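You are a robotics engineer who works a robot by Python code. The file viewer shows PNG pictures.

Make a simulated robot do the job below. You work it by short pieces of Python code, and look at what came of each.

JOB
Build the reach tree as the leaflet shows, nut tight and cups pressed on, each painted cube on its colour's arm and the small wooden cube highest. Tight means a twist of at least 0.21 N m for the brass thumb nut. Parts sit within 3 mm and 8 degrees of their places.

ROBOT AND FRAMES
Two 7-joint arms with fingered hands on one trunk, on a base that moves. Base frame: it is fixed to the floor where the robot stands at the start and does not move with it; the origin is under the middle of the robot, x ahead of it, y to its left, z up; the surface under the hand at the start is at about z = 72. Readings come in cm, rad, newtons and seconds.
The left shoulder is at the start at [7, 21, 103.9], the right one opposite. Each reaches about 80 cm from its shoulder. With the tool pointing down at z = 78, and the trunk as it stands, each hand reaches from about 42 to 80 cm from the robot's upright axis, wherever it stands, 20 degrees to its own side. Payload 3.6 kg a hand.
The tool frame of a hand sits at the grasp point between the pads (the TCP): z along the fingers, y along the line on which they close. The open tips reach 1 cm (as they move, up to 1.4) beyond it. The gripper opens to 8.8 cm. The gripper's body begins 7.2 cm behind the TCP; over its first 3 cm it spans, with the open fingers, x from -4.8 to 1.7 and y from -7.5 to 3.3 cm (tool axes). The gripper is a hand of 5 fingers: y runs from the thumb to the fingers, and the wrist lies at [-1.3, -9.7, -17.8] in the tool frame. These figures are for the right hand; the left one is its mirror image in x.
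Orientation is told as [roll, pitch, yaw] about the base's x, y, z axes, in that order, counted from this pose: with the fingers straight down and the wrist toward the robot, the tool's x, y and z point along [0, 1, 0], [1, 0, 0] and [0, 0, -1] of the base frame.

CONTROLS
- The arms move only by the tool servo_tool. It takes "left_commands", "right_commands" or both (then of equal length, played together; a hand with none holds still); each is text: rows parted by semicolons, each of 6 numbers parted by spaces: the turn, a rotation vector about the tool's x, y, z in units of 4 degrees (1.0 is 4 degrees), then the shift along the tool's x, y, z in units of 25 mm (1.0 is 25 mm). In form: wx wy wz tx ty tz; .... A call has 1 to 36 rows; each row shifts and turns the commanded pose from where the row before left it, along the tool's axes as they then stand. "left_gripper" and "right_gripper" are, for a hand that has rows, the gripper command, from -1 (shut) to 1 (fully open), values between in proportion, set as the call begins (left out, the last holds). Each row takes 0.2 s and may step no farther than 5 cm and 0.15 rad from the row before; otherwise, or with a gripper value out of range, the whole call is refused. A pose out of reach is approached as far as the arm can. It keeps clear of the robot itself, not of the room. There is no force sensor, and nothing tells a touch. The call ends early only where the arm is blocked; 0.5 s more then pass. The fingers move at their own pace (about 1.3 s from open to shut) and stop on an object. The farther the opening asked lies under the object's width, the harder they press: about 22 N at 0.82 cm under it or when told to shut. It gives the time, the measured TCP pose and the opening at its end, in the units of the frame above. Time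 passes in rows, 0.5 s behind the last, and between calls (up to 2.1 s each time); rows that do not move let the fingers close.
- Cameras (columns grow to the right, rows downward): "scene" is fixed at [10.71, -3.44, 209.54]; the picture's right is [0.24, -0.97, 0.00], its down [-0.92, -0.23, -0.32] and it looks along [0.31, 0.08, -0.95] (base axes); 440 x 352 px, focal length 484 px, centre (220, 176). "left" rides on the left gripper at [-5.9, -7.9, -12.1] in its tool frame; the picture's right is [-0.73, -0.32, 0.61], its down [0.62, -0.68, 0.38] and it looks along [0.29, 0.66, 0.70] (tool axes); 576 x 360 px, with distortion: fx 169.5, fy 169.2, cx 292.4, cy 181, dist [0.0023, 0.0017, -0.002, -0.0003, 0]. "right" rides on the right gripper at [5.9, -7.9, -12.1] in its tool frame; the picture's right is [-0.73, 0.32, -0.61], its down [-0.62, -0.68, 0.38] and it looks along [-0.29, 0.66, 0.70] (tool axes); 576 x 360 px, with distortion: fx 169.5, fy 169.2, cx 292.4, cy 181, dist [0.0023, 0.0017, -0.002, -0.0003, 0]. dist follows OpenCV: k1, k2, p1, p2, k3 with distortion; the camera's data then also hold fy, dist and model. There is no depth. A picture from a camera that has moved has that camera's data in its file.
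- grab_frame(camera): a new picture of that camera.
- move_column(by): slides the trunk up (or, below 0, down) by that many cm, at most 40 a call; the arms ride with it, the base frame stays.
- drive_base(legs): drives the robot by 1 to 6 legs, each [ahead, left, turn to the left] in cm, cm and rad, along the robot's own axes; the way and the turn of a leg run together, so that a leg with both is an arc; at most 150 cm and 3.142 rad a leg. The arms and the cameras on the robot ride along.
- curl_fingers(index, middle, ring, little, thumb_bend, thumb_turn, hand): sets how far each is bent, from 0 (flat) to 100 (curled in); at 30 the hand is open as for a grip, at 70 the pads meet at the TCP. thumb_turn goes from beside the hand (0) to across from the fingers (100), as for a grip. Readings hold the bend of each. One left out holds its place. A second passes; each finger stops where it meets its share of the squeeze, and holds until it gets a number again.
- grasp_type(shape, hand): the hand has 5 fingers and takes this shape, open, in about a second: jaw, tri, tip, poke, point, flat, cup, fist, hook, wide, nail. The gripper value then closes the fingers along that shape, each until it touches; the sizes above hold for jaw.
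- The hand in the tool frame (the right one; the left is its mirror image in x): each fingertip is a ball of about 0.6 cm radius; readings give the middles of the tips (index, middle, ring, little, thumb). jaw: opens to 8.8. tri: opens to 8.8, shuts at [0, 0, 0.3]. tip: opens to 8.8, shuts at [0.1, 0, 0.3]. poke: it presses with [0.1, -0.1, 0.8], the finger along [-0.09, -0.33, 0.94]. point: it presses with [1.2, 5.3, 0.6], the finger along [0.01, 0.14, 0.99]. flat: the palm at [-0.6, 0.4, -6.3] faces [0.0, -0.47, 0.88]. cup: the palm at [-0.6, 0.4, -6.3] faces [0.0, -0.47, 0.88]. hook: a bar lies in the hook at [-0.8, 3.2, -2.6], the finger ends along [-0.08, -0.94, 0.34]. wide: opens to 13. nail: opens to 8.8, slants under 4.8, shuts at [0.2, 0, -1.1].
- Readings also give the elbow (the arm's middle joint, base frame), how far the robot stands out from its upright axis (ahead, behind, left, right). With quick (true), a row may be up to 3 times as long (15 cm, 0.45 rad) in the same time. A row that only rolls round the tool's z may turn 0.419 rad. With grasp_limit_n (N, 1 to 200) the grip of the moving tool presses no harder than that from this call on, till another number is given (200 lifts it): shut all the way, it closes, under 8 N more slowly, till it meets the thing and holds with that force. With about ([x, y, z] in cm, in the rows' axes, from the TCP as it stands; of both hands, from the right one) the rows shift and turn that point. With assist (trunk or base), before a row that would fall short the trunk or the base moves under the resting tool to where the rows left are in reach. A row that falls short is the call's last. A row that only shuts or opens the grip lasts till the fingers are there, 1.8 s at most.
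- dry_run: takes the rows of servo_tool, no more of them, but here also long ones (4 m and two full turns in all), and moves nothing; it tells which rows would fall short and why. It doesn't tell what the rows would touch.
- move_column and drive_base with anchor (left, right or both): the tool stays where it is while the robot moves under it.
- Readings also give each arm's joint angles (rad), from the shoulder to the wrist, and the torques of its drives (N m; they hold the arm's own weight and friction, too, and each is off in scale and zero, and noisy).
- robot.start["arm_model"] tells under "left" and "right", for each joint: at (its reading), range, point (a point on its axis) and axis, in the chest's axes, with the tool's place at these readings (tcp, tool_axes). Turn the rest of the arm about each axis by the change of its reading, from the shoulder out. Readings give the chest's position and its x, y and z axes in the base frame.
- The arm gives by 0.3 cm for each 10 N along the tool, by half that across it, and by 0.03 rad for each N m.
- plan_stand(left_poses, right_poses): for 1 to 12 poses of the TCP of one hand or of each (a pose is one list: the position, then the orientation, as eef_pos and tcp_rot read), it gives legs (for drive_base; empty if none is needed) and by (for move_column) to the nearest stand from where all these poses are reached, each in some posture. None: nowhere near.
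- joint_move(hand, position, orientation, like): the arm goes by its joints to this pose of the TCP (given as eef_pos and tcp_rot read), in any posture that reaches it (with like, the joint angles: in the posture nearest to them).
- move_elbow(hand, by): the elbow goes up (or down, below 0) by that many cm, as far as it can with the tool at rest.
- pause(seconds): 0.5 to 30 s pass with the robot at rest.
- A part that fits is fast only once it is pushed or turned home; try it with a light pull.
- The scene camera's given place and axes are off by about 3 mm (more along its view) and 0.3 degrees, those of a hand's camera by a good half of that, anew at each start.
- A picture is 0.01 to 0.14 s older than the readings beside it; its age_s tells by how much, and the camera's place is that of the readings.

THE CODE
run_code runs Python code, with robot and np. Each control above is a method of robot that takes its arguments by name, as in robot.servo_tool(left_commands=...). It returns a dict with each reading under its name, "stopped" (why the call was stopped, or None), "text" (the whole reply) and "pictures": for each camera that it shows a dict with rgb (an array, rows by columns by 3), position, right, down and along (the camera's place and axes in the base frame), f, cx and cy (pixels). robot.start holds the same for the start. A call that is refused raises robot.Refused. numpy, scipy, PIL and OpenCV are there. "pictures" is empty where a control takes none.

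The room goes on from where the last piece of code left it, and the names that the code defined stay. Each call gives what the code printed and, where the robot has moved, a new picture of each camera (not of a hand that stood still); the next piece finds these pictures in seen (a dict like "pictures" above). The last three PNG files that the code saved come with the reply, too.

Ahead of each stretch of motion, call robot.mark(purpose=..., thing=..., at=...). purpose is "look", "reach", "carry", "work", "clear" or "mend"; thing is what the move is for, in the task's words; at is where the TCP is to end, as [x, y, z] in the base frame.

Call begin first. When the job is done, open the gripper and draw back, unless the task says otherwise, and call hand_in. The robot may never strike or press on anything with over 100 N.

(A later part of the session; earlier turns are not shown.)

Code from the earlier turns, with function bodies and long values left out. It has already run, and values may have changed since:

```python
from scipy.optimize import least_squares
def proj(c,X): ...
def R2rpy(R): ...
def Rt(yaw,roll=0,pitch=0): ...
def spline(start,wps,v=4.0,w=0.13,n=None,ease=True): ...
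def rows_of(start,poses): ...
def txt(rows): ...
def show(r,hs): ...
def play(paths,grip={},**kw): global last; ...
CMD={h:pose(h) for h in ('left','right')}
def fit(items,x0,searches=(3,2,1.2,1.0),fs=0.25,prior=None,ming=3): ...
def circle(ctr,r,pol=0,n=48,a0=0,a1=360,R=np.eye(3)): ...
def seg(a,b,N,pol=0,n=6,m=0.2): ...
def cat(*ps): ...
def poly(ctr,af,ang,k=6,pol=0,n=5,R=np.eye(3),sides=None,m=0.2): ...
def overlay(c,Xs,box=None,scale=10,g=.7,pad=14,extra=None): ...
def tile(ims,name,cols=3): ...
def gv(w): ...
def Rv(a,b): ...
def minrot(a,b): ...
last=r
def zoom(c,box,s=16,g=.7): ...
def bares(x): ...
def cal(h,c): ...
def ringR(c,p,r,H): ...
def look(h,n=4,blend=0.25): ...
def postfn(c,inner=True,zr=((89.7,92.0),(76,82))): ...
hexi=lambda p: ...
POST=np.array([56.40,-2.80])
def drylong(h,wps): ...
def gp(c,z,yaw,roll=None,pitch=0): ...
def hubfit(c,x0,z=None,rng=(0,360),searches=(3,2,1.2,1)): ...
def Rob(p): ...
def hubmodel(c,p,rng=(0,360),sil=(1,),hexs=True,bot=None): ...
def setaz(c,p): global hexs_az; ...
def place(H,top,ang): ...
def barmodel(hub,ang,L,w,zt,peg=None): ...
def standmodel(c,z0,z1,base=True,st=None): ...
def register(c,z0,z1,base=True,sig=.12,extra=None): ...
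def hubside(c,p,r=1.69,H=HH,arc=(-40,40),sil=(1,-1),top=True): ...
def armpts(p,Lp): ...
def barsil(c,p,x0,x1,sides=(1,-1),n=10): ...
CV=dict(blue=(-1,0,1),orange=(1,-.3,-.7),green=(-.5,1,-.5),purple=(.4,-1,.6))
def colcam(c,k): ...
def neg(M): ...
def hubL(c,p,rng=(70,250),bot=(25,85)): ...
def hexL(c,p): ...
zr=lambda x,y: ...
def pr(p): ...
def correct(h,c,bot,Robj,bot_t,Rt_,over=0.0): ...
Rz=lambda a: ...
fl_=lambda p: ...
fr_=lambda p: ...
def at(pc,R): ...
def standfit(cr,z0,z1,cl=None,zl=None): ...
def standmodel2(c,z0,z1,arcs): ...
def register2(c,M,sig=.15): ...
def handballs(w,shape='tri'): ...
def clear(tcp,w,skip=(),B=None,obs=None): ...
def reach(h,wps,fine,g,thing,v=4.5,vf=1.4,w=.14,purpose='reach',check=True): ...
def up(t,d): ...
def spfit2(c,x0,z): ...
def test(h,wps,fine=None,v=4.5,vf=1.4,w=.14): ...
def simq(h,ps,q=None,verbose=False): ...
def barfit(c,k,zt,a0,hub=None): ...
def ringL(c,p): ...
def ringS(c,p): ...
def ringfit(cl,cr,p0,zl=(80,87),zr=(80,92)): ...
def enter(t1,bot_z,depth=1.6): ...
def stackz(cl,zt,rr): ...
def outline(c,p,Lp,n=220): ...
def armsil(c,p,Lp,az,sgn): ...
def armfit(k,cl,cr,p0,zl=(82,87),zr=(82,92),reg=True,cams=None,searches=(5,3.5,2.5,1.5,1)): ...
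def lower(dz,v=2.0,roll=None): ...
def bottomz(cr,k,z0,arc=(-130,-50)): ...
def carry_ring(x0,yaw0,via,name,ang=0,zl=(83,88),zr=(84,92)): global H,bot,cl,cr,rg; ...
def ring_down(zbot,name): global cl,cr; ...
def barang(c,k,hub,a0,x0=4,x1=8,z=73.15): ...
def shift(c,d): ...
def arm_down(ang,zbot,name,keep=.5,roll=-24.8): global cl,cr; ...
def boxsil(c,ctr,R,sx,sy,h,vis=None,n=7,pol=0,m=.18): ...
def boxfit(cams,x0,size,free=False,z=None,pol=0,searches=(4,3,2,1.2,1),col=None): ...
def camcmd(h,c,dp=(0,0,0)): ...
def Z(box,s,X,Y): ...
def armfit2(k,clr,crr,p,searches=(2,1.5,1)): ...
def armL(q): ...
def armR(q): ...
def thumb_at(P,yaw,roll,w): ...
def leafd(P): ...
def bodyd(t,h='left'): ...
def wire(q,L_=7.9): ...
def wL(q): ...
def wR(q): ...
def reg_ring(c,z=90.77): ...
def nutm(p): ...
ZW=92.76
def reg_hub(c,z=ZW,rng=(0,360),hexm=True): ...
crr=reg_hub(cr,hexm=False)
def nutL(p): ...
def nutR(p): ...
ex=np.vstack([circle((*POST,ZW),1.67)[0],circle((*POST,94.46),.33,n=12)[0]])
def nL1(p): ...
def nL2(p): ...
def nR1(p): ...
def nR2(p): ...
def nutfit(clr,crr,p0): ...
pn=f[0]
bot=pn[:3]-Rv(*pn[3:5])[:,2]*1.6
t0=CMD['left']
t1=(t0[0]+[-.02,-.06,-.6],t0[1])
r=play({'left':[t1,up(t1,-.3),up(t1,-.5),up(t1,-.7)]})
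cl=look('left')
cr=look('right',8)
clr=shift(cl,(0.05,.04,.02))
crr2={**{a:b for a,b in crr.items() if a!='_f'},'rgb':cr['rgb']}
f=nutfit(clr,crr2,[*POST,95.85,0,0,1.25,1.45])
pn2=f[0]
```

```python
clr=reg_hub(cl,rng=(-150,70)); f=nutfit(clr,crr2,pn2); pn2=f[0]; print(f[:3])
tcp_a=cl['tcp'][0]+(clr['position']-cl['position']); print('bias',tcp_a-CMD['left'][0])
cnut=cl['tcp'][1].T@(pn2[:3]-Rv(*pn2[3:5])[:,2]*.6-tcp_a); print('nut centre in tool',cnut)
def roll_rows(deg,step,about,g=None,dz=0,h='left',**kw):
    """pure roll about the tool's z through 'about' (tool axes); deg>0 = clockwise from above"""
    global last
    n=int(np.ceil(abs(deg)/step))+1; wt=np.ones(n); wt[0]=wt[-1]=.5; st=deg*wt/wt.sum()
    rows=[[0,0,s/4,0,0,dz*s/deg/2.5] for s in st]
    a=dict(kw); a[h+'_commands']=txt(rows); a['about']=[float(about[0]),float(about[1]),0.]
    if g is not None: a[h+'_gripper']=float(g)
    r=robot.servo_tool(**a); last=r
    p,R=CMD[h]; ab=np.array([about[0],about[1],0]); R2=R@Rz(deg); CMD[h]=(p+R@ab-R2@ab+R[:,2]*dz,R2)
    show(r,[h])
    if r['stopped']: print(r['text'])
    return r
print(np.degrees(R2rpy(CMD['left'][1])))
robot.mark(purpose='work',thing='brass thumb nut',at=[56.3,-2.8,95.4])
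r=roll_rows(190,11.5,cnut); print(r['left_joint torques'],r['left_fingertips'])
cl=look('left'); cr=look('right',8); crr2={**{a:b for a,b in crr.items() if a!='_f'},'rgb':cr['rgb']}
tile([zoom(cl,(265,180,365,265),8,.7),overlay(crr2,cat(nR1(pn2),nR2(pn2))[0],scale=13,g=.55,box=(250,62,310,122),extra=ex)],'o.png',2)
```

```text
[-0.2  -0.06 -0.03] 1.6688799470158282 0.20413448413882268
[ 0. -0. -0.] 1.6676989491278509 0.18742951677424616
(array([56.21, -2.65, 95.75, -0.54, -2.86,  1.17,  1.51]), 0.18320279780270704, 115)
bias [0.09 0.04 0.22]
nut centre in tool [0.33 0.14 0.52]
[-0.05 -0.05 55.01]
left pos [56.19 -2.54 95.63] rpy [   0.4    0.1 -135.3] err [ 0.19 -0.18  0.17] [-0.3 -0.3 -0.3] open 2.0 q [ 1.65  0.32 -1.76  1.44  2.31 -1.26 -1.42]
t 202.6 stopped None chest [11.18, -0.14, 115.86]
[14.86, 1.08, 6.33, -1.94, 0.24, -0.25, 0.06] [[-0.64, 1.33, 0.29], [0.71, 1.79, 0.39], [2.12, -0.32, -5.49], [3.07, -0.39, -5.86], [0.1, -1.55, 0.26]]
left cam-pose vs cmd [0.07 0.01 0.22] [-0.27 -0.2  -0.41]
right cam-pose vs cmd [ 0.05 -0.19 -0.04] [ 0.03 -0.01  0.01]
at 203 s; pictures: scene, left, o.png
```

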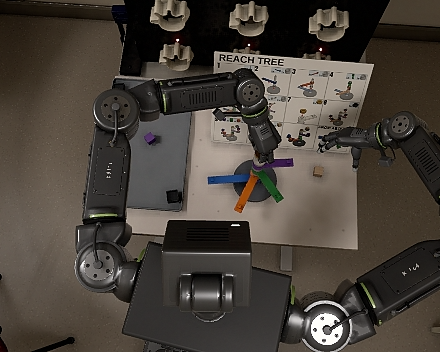

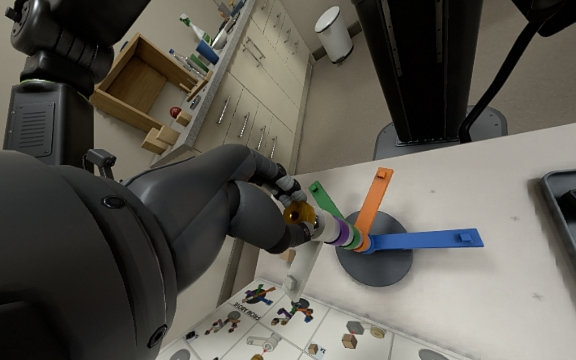

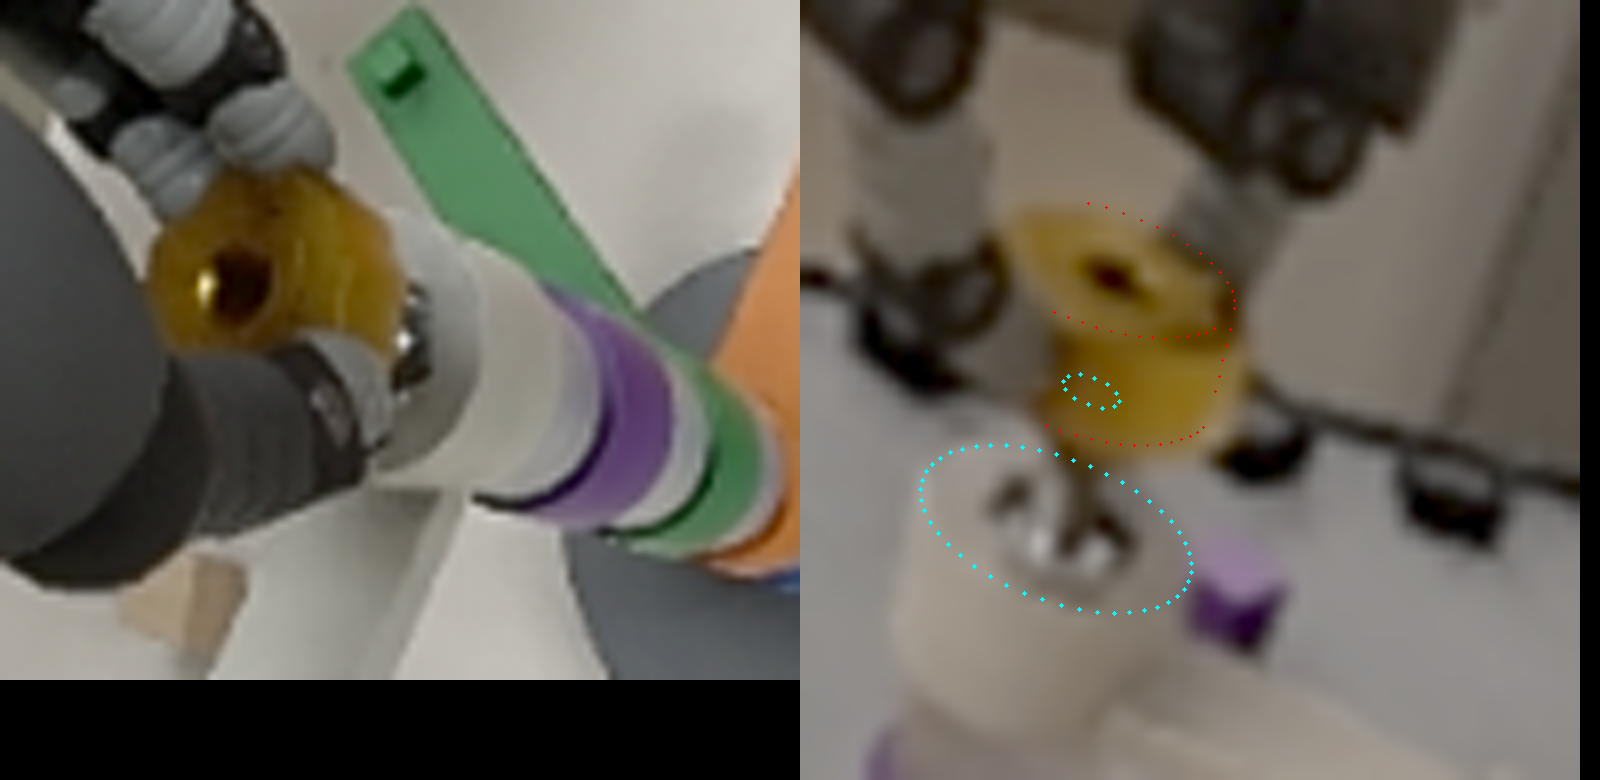

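```python
clr=reg_hub(cl,rng=(90,220)); 
def nA(p):
    R=Rv(p[3],p[4]); t=np.array(p[:3]); return np.vstack([circle(t,1.5,R=R)[0],circle(t,.48,n=16,R=R)[0],circle(t-R[:,2]*1.2,1.5,R=R)[0]])
def nL1b(p):
    R=Rv(p[3],p[4]); t=np.array(p[:3]); return cat(circle(t,1.5,-1,20,-170,-60,R),circle(t-R[:,2]*1.2,1.5,-1,14,80,170,R))
def nL2b(p):
    R=Rv(p[3],p[4]); t=np.array(p[:3]); return circle(t,.48,0,24,R=R)
def nR1b(p):
    R=Rv(p[3],p[4]); t=np.array(p[:3]); s=R@np.array([1,0,0.]); return cat(circle(t,1.5,-1,20,70,200,R),circle(t-R[:,2]*1.2,1.5,-1,14,-110,-10,R),seg(t+1.5*s,t+1.5*s-R[:,2]*1.2,s,-1,5))
ul=Z((265,180),8,238,286); ur=Z((250,62),13,1114-800,275)
top=least_squares(lambda p:np.r_[proj(clr,p)[0]-ul,proj(crr2,p)[0]-ur],[*POST,95.8]); print(top.x,top.fun)
f=fit([(colcam(clr,'brass'),nL1b),(colcam(crr2,'brass'),nR1b)],[*top.x,0,-8],(3,2.5,2,1.5,1),fs=.4,prior=lambda p:np.r_[(p[:3]-top.x)*5,p[3:5]*.02],ming=2); print(f[:3]); pn3=f[0]
print('bottom',pn3[:3]-Rv(*pn3[3:5])[:,2]*1.6)
tile([overlay(clr,nA(pn3),scale=13,g=.6,box=(275,188,345,255),extra=ex),overlay(crr2,nA(pn3),scale=15,g=.55,box=(250,62,300,122),extra=ex)],'o.png',2)
```

```text
[ 0.14  0.07 -0.06] 1.6704636320500084 0.23182633640253547
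[ 0.    0.01 -0.  ] 1.6709461425513252 0.2565040290620033
[56.34 -2.6  95.68] [-0.01  0.03 -0.04 -0.01]
(array([56.42, -2.62, 95.69,  1.93, -8.54]), 0.22184018840305442, 61)
bottom [56.66 -2.57 94.11]
at 203 s; pictures: o.png
```

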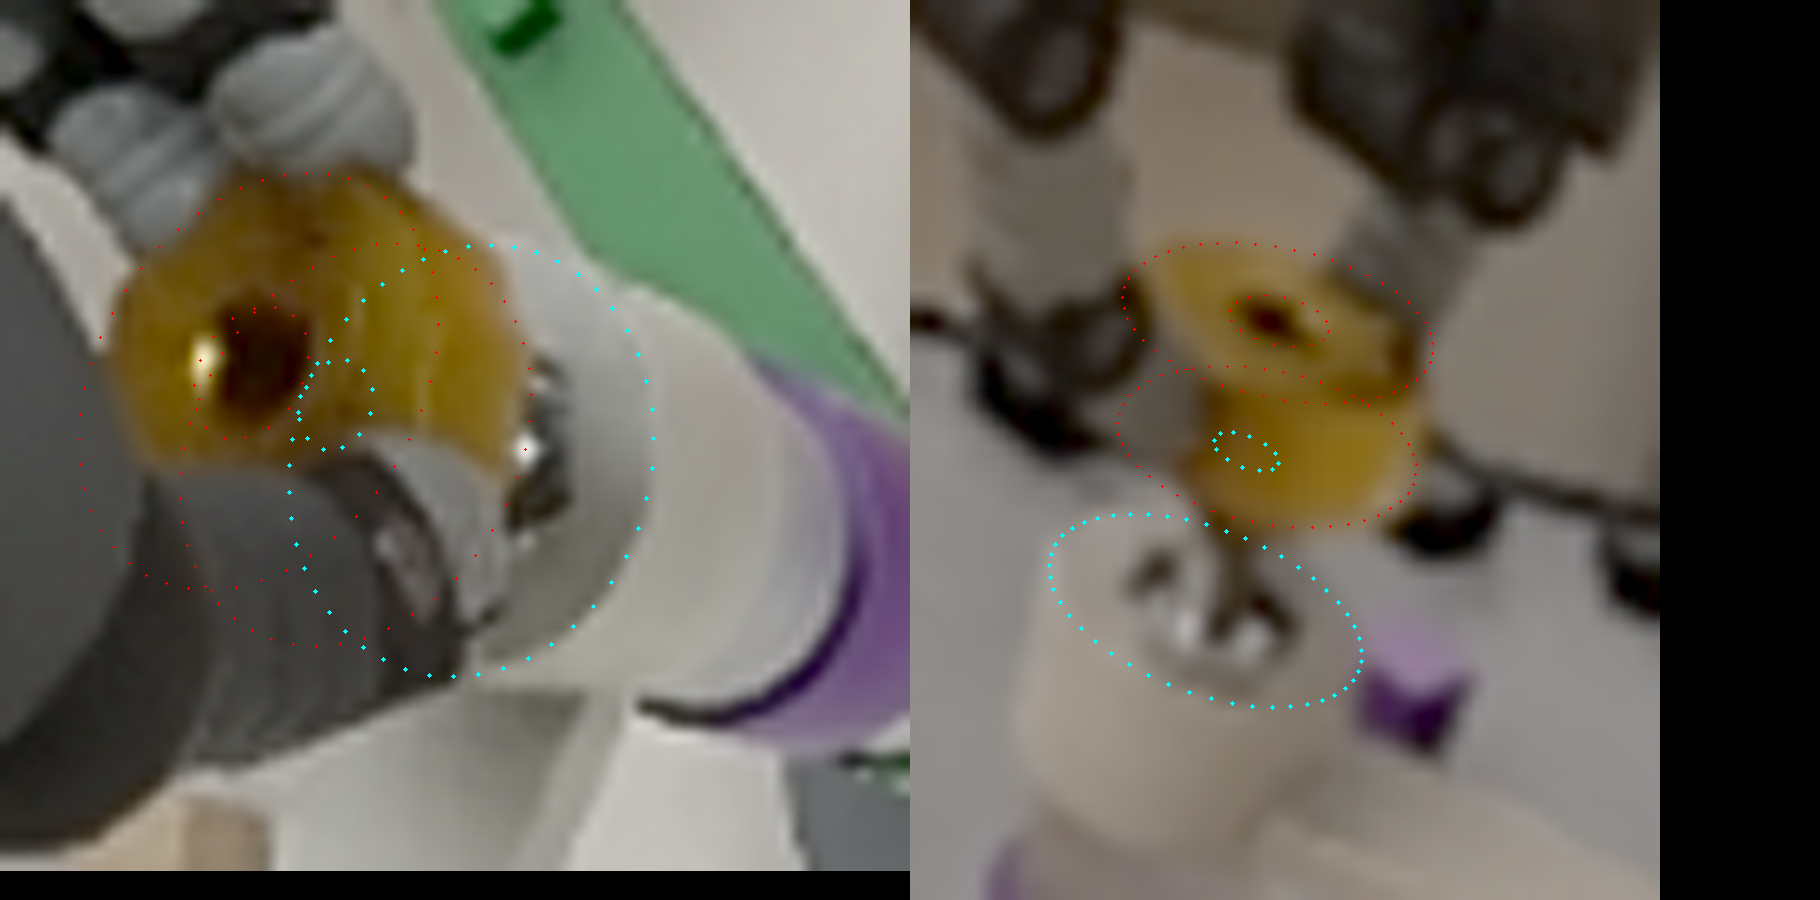

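```python
tcp_a=cl['tcp'][0]+(clr['position']-cl['position']); Ra=cl['tcp'][1]; print(tcp_a,CMD['left'][0],last['left_eef_pos'])
T=[tcp_a+Ra@np.array(last['left_fingertips'][i]) for i in (0,1,4)]; print(T)
def ball(c,P,r=.6):
    v=P-c['position']; v/=np.linalg.norm(v); return circle(P,r,n=30,R=minrot(np.array([0,0,1.]),v))[0]
print(last['left_bend'])
tile([overlay(clr,nA(pn3),scale=13,g=.6,box=(275,188,345,255),extra=np.vstack([ball(clr,P) for P in T])),overlay(crr2,nA(pn3),scale=18,g=.5,box=(252,66,296,112),extra=np.vstack([ball(crr2,P) for P in T]))],'o.png',2)
```

```text
[56.16 -2.28 95.45] [56.   -2.36 95.46] [56.19, -2.54, 95.63]
[array([54.77, -2.76, 95.16]), array([55.39, -4.04, 95.06]), array([57.33, -1.26, 95.19])]
[62.0, 59.0, 100.0, 100.0, 60.0, 100.0]
at 203 s; pictures: o.png
```

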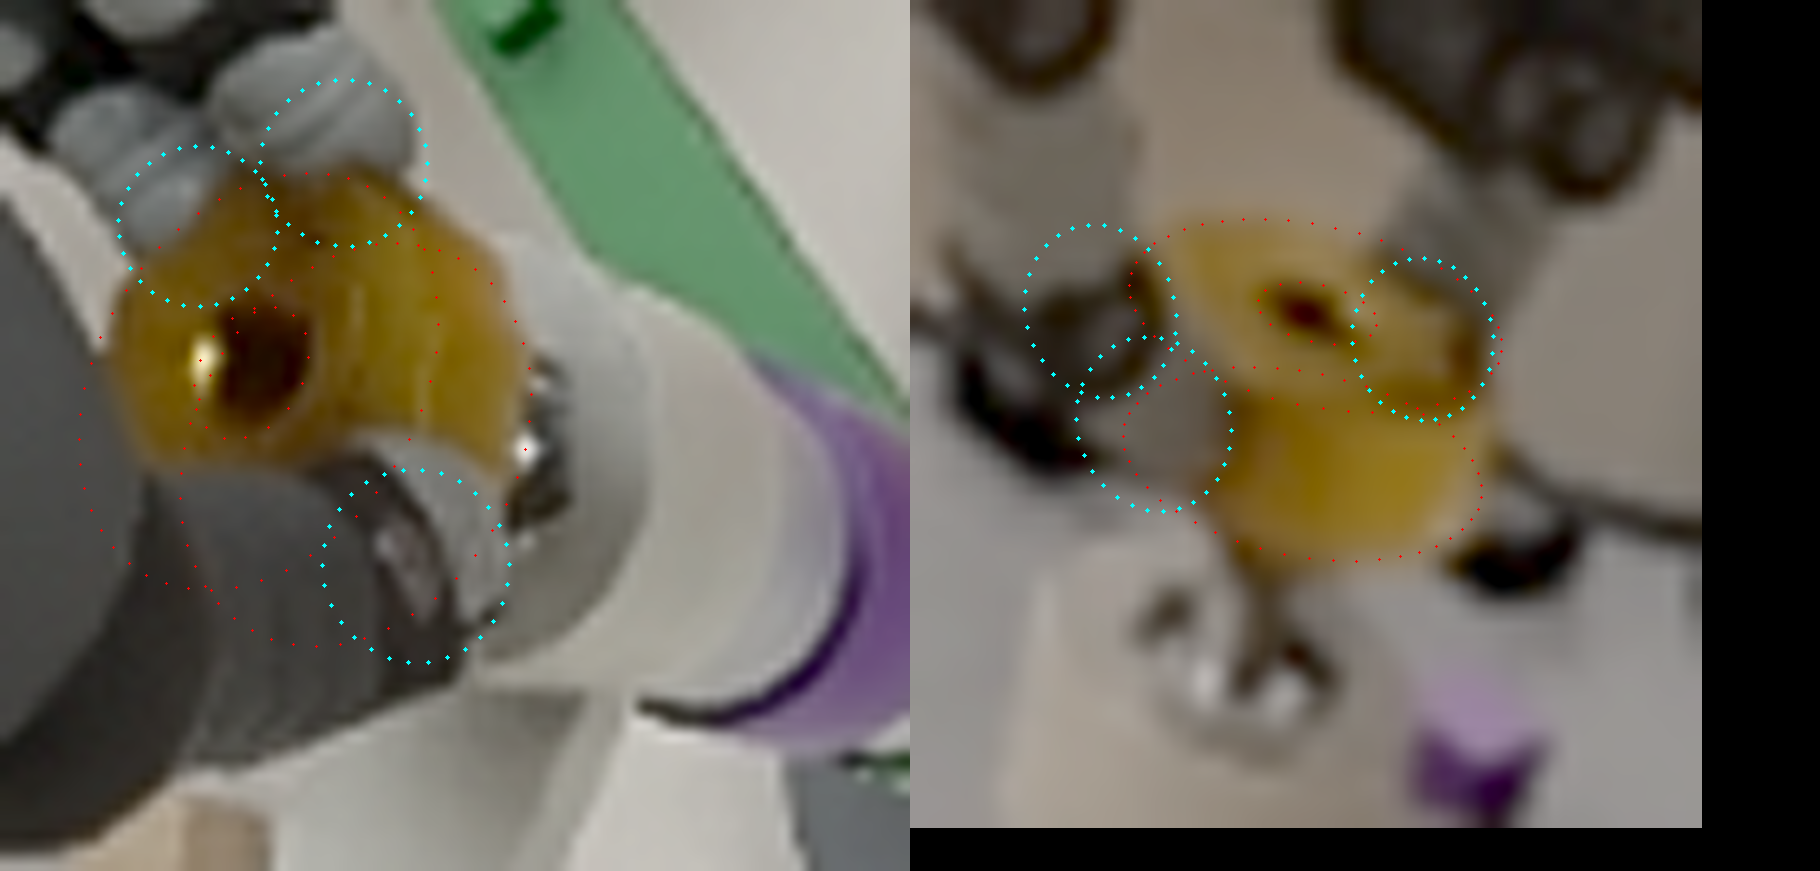

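```python
Rn=Rv(*pn3[3:5]); bot=pn3[:3]-Rn[:,2]*1.6-[0,.04,0]
t1=correct('left',cl,bot-np.array([.16,.08,0]),Rn,np.r_[POST[0]-.16,POST[1]-.08,bot[2]],Rv(*(pn3[3:5]*.15)))
print(t1[0],np.degrees(R2rpy(t1[1])))
ps=spline(CMD['left'],[t1],n=3,ease=False)+[up(t1,-.15),up(t1,-.3)]
robot.mark(purpose='mend',thing='brass thumb nut',at=[round(float(x),1) for x in ps[-1][0]])
r=play({'left':ps}); print(r['left_joint torques'],r['left_fingertips'])
def nutnow(p0,rng=(90,220),show_=True):
    global cl,cr,clr,crr2
    cl=look('left',blend=0.0); cr=look('right',8); crr2={**{a:b for a,b in crr.items() if a!='_f'},'rgb':cr['rgb']}
    cl=camcmd('left',cl,(.16,.08,.05)); clr=reg_hub(cl,rng=rng)
    f=fit([(colcam(clr,'brass'),nL1b),(colcam(crr2,'brass'),nR1b),(clr,nL2b)],p0,(3,2.5,2,1.5,1),fs=.4,prior=lambda p:p[3:5]*.03,ming=2); p=f[0]; print(f[:3],'bottom',p[:3]-Rv(*p[3:5])[:,2]*1.6)
    if show_: tile([overlay(clr,nA(p),scale=13,g=.6,box=(275,188,345,255),extra=ex),overlay(crr2,nA(p),scale=15,g=.55,box=(250,62,300,122),extra=ex)],'o.png',2)
    return p
pn4=nutnow([*POST,95.4,0,-1])
```

```text
[55.92 -2.51 95.5 ] [  -3.95   -6.23 -134.77]
left pos [56.08 -2.54 95.36] rpy [  -3.5   -6.  -135.1] err [ 0.16 -0.03  0.16] [-0.2 -0.5 -0.3] open 1.93 q [ 1.59  0.29 -1.72  1.32  2.38 -1.35 -1.46]
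t 204.0 stopped None chest [11.16, -0.15, 115.84]
[14.49, -0.34, 6.74, -0.68, 0.59, 0.1, -0.01] [[-0.69, 1.21, 0.33], [0.66, 1.69, 0.34], [2.12, -0.32, -5.49], [3.07, -0.39, -5.86], [0.1, -1.6, 0.16]]
left cam-pose vs cmd [0.15 0.08 0.29] [-0.23 -0.4  -0.21]
right cam-pose vs cmd [ 0.06 -0.17 -0.03] [ 0.01 -0.03  0.01]
[ 0.19  0.07 -0.09] 1.62867452476085 0.25259566310247816
[-0.02  0.   -0.  ] 1.6362552347204617 0.2751392347640244
(array([56.6 , -2.73, 95.33,  4.01, -2.35]), 0.3020985040544878, 73) bottom [56.66 -2.62 93.74]
at 204 s; pictures: scene, left, o.png
```

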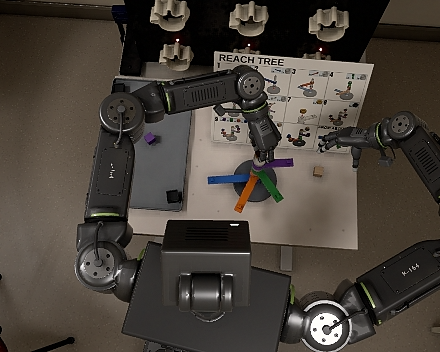

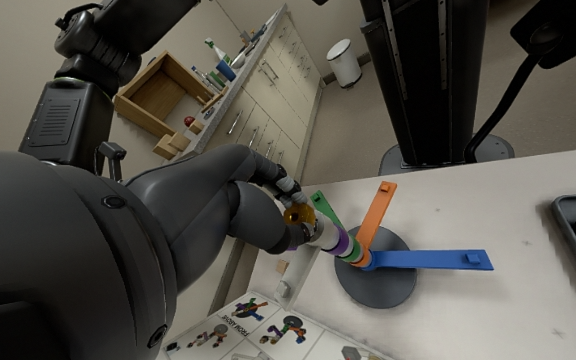

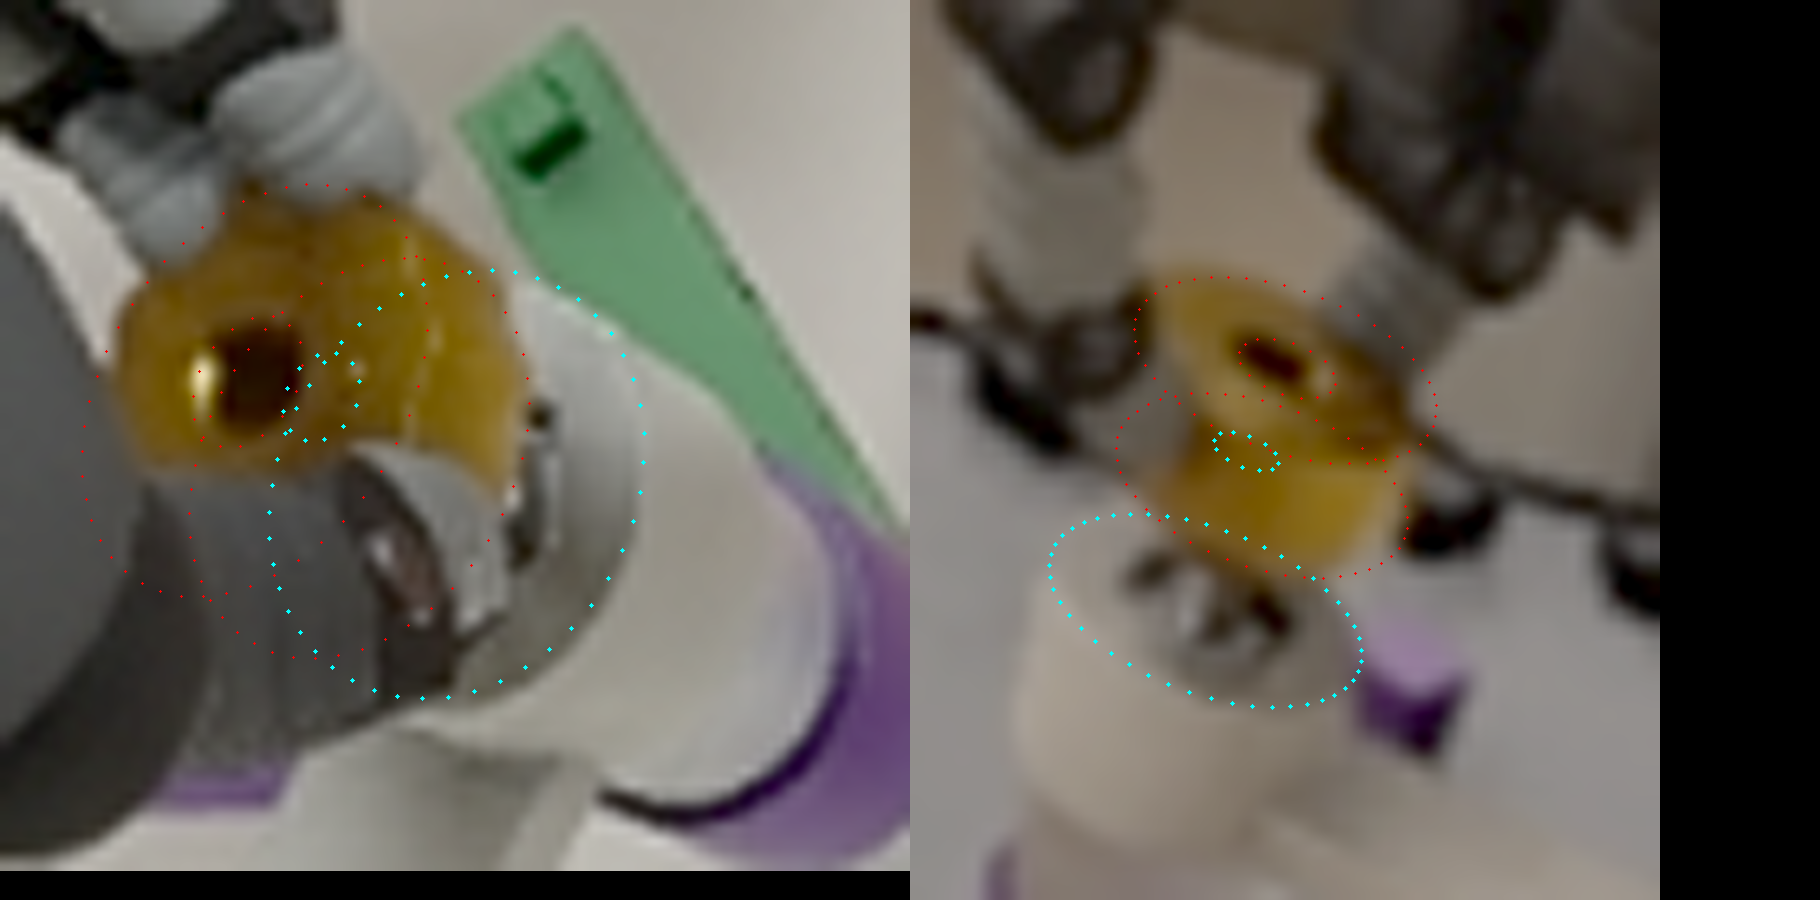

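```python
t0=CMD['left']; robot.mark(purpose='carry',thing='brass thumb nut',at=[round(float(x),1) for x in up(t0,-.45)[0]])
r=play({'left':[up(t0,-.15),up(t0,-.3),up(t0,-.45)]}); print(r['left_joint torques'],r['left_fingertips'])
pn5=nutnow([*POST,95.0,0,0])
```

```text
left pos [56.06 -2.58 94.9 ] rpy [  -3.5   -6.  -135.1] err [ 0.14 -0.07  0.15] [-0.2 -0.5 -0.3] open 1.89 q [ 1.58  0.29 -1.72  1.32  2.38 -1.35 -1.46]
t 205.3 stopped None chest [11.15, -0.16, 115.84]
[14.02, -0.44, 6.58, -0.66, 0.58, 0.11, 0.03] [[-0.69, 1.21, 0.33], [0.66, 1.69, 0.34], [2.12, -0.32, -5.49], [3.07, -0.39, -5.86], [0.1, -1.6, 0.16]]
left cam-pose vs cmd [0.21 0.07 0.05] [-0.16 -0.49 -0.28]
right cam-pose vs cmd [ 0.04 -0.14 -0.02] [-0.01 -0.04  0.02]
[ 0.38 -0.02 -0.06] 1.3872669403085292 0.242598789695515
[-0.   -0.01  0.01] 1.6757290924605988 0.23778968397538044
(array([56.73, -2.88, 94.81,  3.27, -0.72]), 0.26035936254926695, 70) bottom [56.75 -2.79 93.21]
at 205 s; pictures: scene, left, o.png
```

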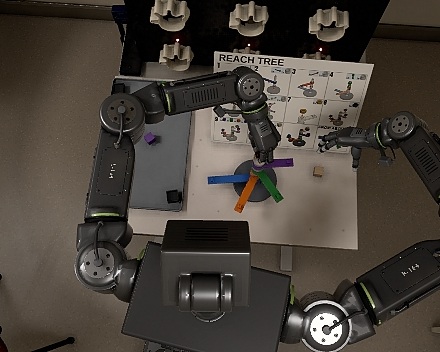

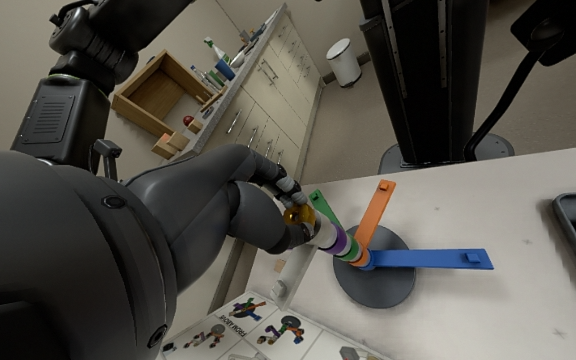

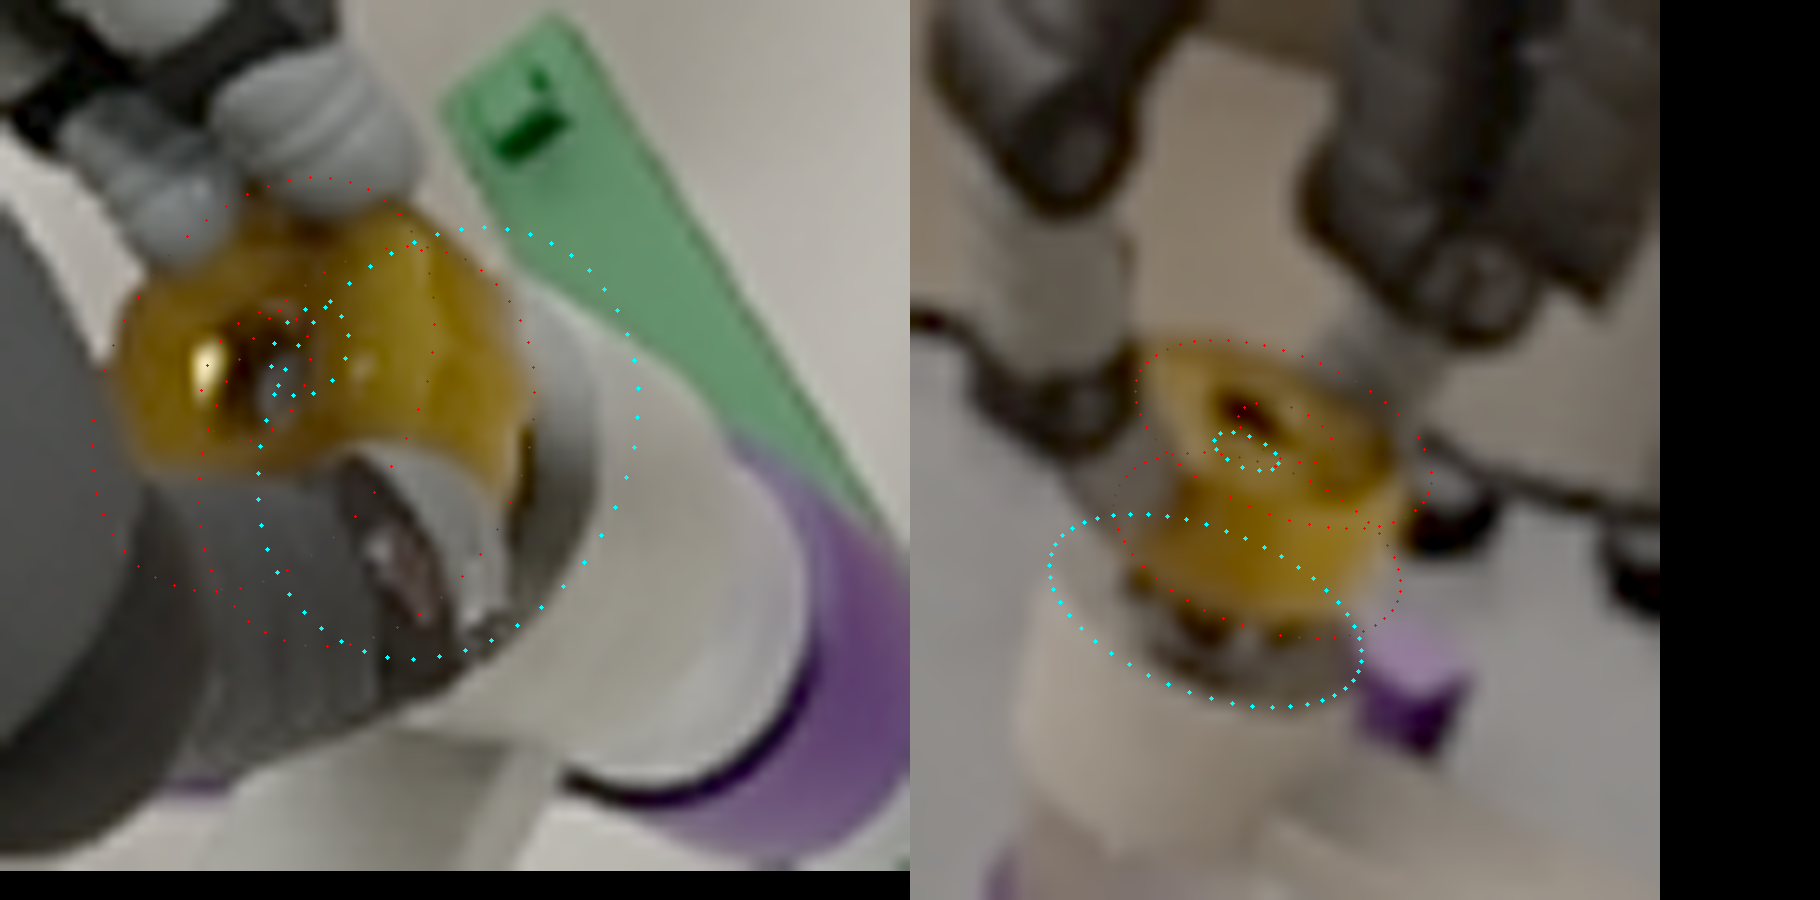

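```python
t0=CMD['left']
r=play({'left':[up(t0,-.15),up(t0,-.3),up(t0,-.45)]}); print(r['left_joint torques'],r['left_fingertips'])
def nutR_only(p0):
    global cr,crr2
    cr=look('right',8); crr2={**{a:b for a,b in crr.items() if a!='_f'},'rgb':cr['rgb']}
    full=lambda q:np.r_[q[0],POST[1],q[1],0,q[2]]
    f=fit([(colcam(crr2,'brass'),lambda q:nR1b(full(q)))],p0,(3,2.5,2,1.5,1),fs=.4,prior=lambda q:[q[2]*.1],ming=2); print(f[:3]); return full(f[0])
pq=nutR_only([56.4,94.55,0]); cl=look('left')
tile([zoom(cl,(275,188,345,255),12,.6),overlay(crr2,nA(pq),scale=15,g=.55,box=(250,62,300,122),extra=ex)],'o.png',2)
```

```text
left pos [55.97 -2.61 94.8 ] rpy [  -3.3   -6.  -135. ] err [ 0.05 -0.1   0.5 ] [-0.3 -0.6 -0.2] open 1.91 q [ 1.57  0.29 -1.72  1.32  2.37 -1.35 -1.46]
t 206.3 stopped None chest [11.12, 0.02, 115.82]
[11.72, -0.32, 4.76, -1.04, -0.15, 0.34, -0.09] [[-0.69, 1.21, 0.33], [0.64, 1.6, 0.29], [2.12, -0.32, -5.49], [3.07, -0.39, -5.86], [0.1, -1.6, 0.16]]
right cam-pose vs cmd [ 0.01 -0.15 -0.01] [-0.01 -0.05  0.01]
(array([56.51, 94.79, -6.83]), 0.21083366649910507, 28)
left cam-pose vs cmd [-0.03  0.19  0.43] [-0.24 -0.44 -0.37]
at 206 s; pictures: scene, o.png
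```

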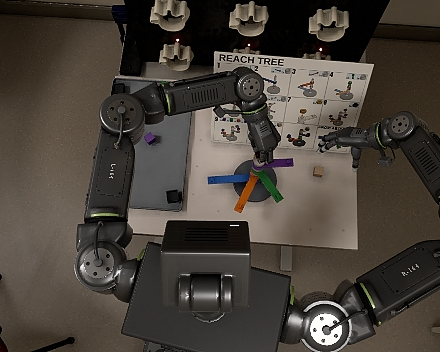

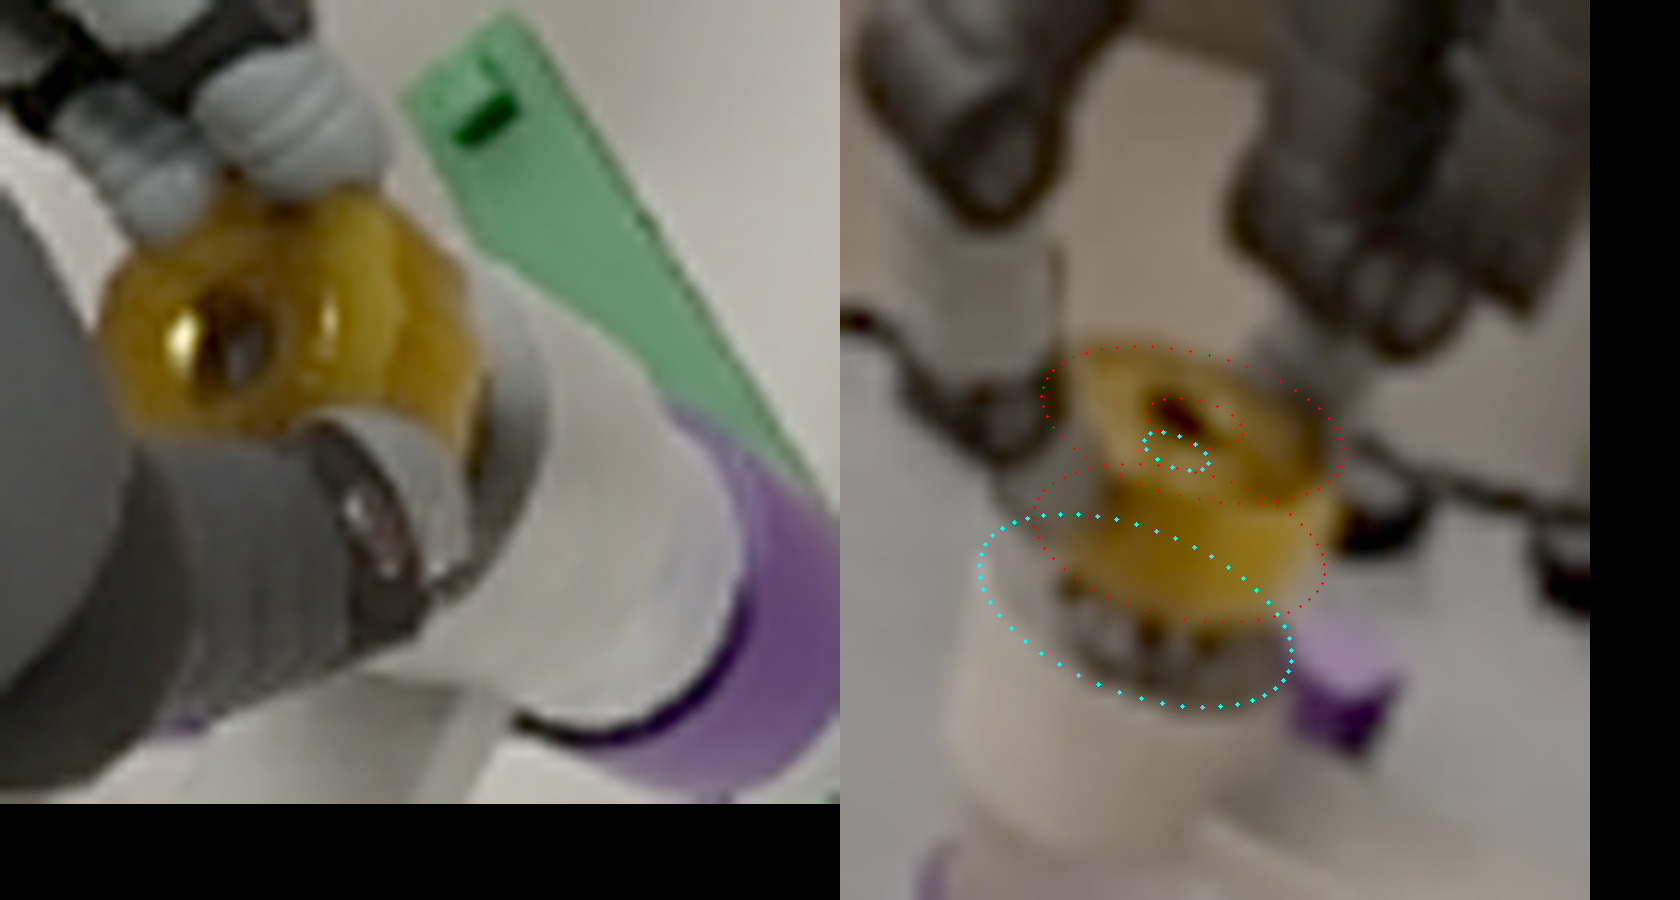

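```python
AB=np.array([.11,.05,0.]); B0=np.array([.145,.07])
def nutpose(yaw,z):
    R=Rt(yaw,0); return np.r_[np.array(POST)-B0,z]-R@AB,R
def sweep(y0,y1,z,step):
    n=int(np.ceil(abs(y1-y0)/step))+1; wt=np.ones(n); wt[0]=wt[-1]=.5
    return [nutpose(y0+(y1-y0)*s,z) for s in np.cumsum(wt)/wt.sum()]
def play_about(ps,g=None,dry=False,**kw):
    global last
    sh=lambda t:(t[0]+t[1]@AB,t[1]); rows=rows_of(sh(CMD['left']),[sh(t) for t in ps]); rows=[np.where(abs(r)<1e-7,0,r) for r in rows]
    a=dict(kw,left_commands=txt(rows),about=[float(x) for x in AB])
    if dry: return robot.dry_run(left_commands=txt(rows_of(CMD['left'],ps)))['text'].split('\n')[0]
    if g is not None: a['left_gripper']=float(g)
    r=robot.servo_tool(**a); last=r; CMD['left']=ps[-1]; show(r,['left'])
    if r['stopped']: print(r['text'])
    return r
zt=94.55
t0=CMD['left']
ps=[up(t0,.2),up(t0,.25)]+spline(up(t0,.25),[nutpose(-128,zt)],n=2,ease=False)+sweep(-128,60,zt,21)
print(len(ps),play_about(ps+sweep(60,-145,zt,13),dry=True))
robot.mark(purpose='work',thing='brass thumb nut',at=[round(float(x),1) for x in ps[-1][0]])
r=play_about(ps,gv(4.2)); print(r['left_fingertips'])
cl=camcmd('left',look('left'),(.09,.04,.05)); cr=look('right',8); crr2={**{a:b for a,b in crr.items() if a!='_f'},'rgb':cr['rgb']}
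f=nutfit(cl,crr2,[*POST,94.87,0,0,1.2,1.47]); pn6=f[0]; print(f[:3])
tile([overlay(cl,cat(nL1(pn6),nL2(pn6))[0],scale=13,box=(278,188,348,255),extra=ex),overlay(crr2,cat(nR1(pn6),nR2(pn6))[0],scale=15,g=.55,box=(250,62,300,122),extra=ex)],'o.png',2)
```

```text
14 every row is in reach
left pos [56.47 -3.08 94.64] rpy [-0.3  0.1 59.9] err [ 0.14 -0.11  0.09] [-0.2 -0.3 -0.1] open 4.16 q [ 2.12 -0.22 -2.23  1.63  1.83 -1.41  2.62]
t 210.1 stopped None chest [11.17, -0.13, 115.88]
[[-0.73, 2.81, 0.31], [0.64, 2.64, 0.41], [2.07, -0.68, -4.67], [2.99, -0.73, -5.14], [0.02, -2.83, 0.34]]
left cam-pose vs cmd [0.05 0.16 0.1 ] [-0.28 -0.28 -0.1 ]
right cam-pose vs cmd [ 0.06 -0.14 -0.02] [-0.02 -0.03  0.03]
(array([56.37, -2.76, 94.81,  2.58,  0.18,  1.26,  1.44]), 0.16293321050222634, 108)
at 210 s; pictures: scene, left, o.png
```

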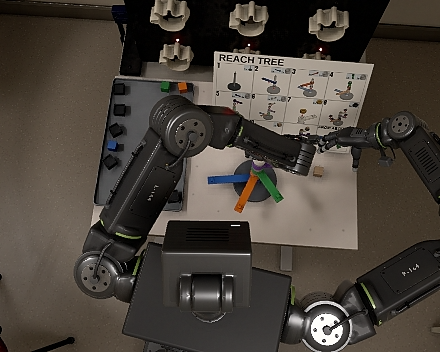

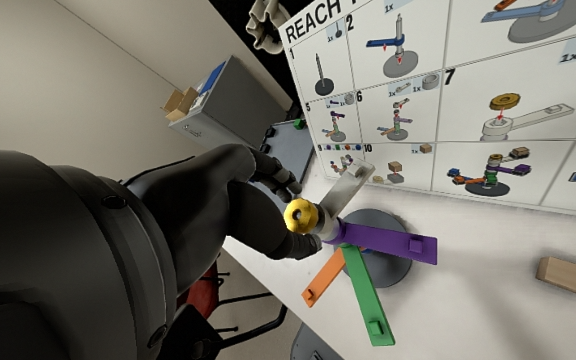

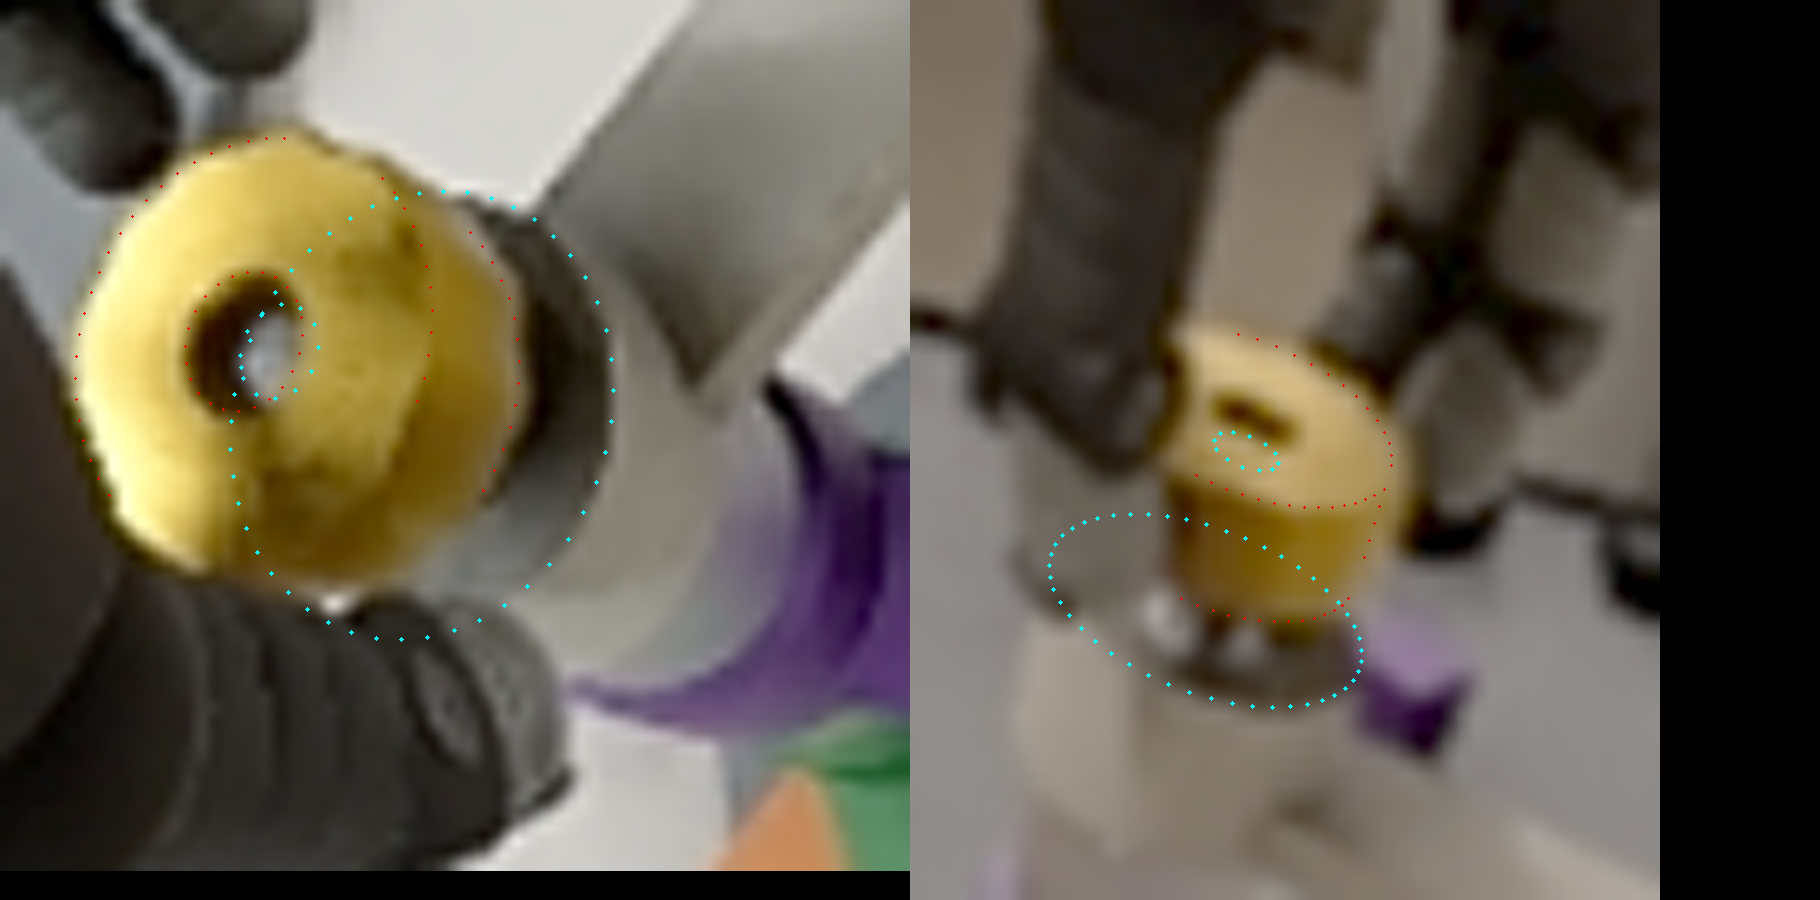

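```python
NL=[(0,pn6[2])]; ref=crr2['rgb'].astype(float)
def stroke(zg,push,lim=8,y0=60,y1=-145,step=13,wait=4):
    ps=[nutpose(y0,zg)]*(wait-1)+[nutpose(y0,zg-push)]+sweep(y0,y1,zg-push,step)
    r=play_about(ps,-1,grasp_limit_n=lim); print('  tips',[r['left_fingertips'][i] for i in (0,1,4)],r['left_joint torques']); return r
def back(zg,y0=60,w=4.2):
    y=np.degrees(R2rpy(CMD['left'][1]))[2]
    return play_about([CMD['left'],nutpose(y,zg)]+sweep(y,y0,zg,22),gv(w))
def nutz():
    global cl,cr,crr2,pn6
    cl=camcmd('left',look('left'),(.09,.04,.05)); cr=look('right',8); crr2={**{a:b for a,b in crr.items() if a!='_f'},'rgb':cr['rgb']}
    f=nutfit(cl,crr2,pn6); pn6=f[0]; print(f[:3])
    tile([overlay(cl,cat(nL1(pn6),nL2(pn6))[0],scale=11,box=(278,188,348,255),extra=ex),overlay(crr2,cat(nR1(pn6),nR2(pn6))[0],scale=13,g=.55,box=(250,62,300,122),extra=ex)],'o.png',2); return pn6[2]
r=stroke(94.55,.17); ca=look('left'); cb=look('right',4)
tile([zoom(ca,(275,188,345,255),11,.6),zoom(cb,(250,62,300,122),13,.55)],'o2.png',2)
r=back(94.48); NL.append((205,nutz())); print(NL)
```

```text
left pos [56.34 -2.84 94.67] rpy [   0.6    0.1 -144.9] err [ 0.11 -0.09  0.29] [-0.4 -0.4  0.1] open 2.37 q [ 1.64  0.24 -1.78  1.33  2.34 -1.36 -1.59]
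t 215.8 stopped None chest [11.1, -0.15, 115.77]
  tips [[-0.78, 1.87, 0.32], [0.73, 1.88, 0.4], [-0.15, -1.86, 0.38]] [14.65, 0.45, 5.46, -2.3, -0.18, 0.37, -0.16]
left cam-pose vs cmd [0.22 0.07 0.17] [-0.42 -0.37  0.16]
right cam-pose vs cmd [ 0.01 -0.15 -0.01] [-0.01 -0.05  0.02]
left pos [56.39 -3.02 94.69] rpy [-0.2  0.2 59.9] err [ 0.06 -0.05  0.21] [-0.2 -0.1 -0.1] open 4.21 q [ 2.12 -0.22 -2.23  1.62  1.83 -1.41  2.62]
t 220.3 stopped None chest [11.15, -0.14, 116.01]
left cam-pose vs cmd [0.2  0.01 0.2 ] [-0.28 -0.23 -0.09]
right cam-pose vs cmd [ 0.06 -0.14 -0.03] [-0.02 -0.02  0.02]
(array([56.34, -2.73, 94.72,  1.75,  0.18,  1.23,  1.47]), 0.16915907473454464, 109)
[(0, np.float64(94.80973034499098)), (205, np.float64(94.71557096519336))]
at 220 s; pictures: scene, o2.png, o.png
```

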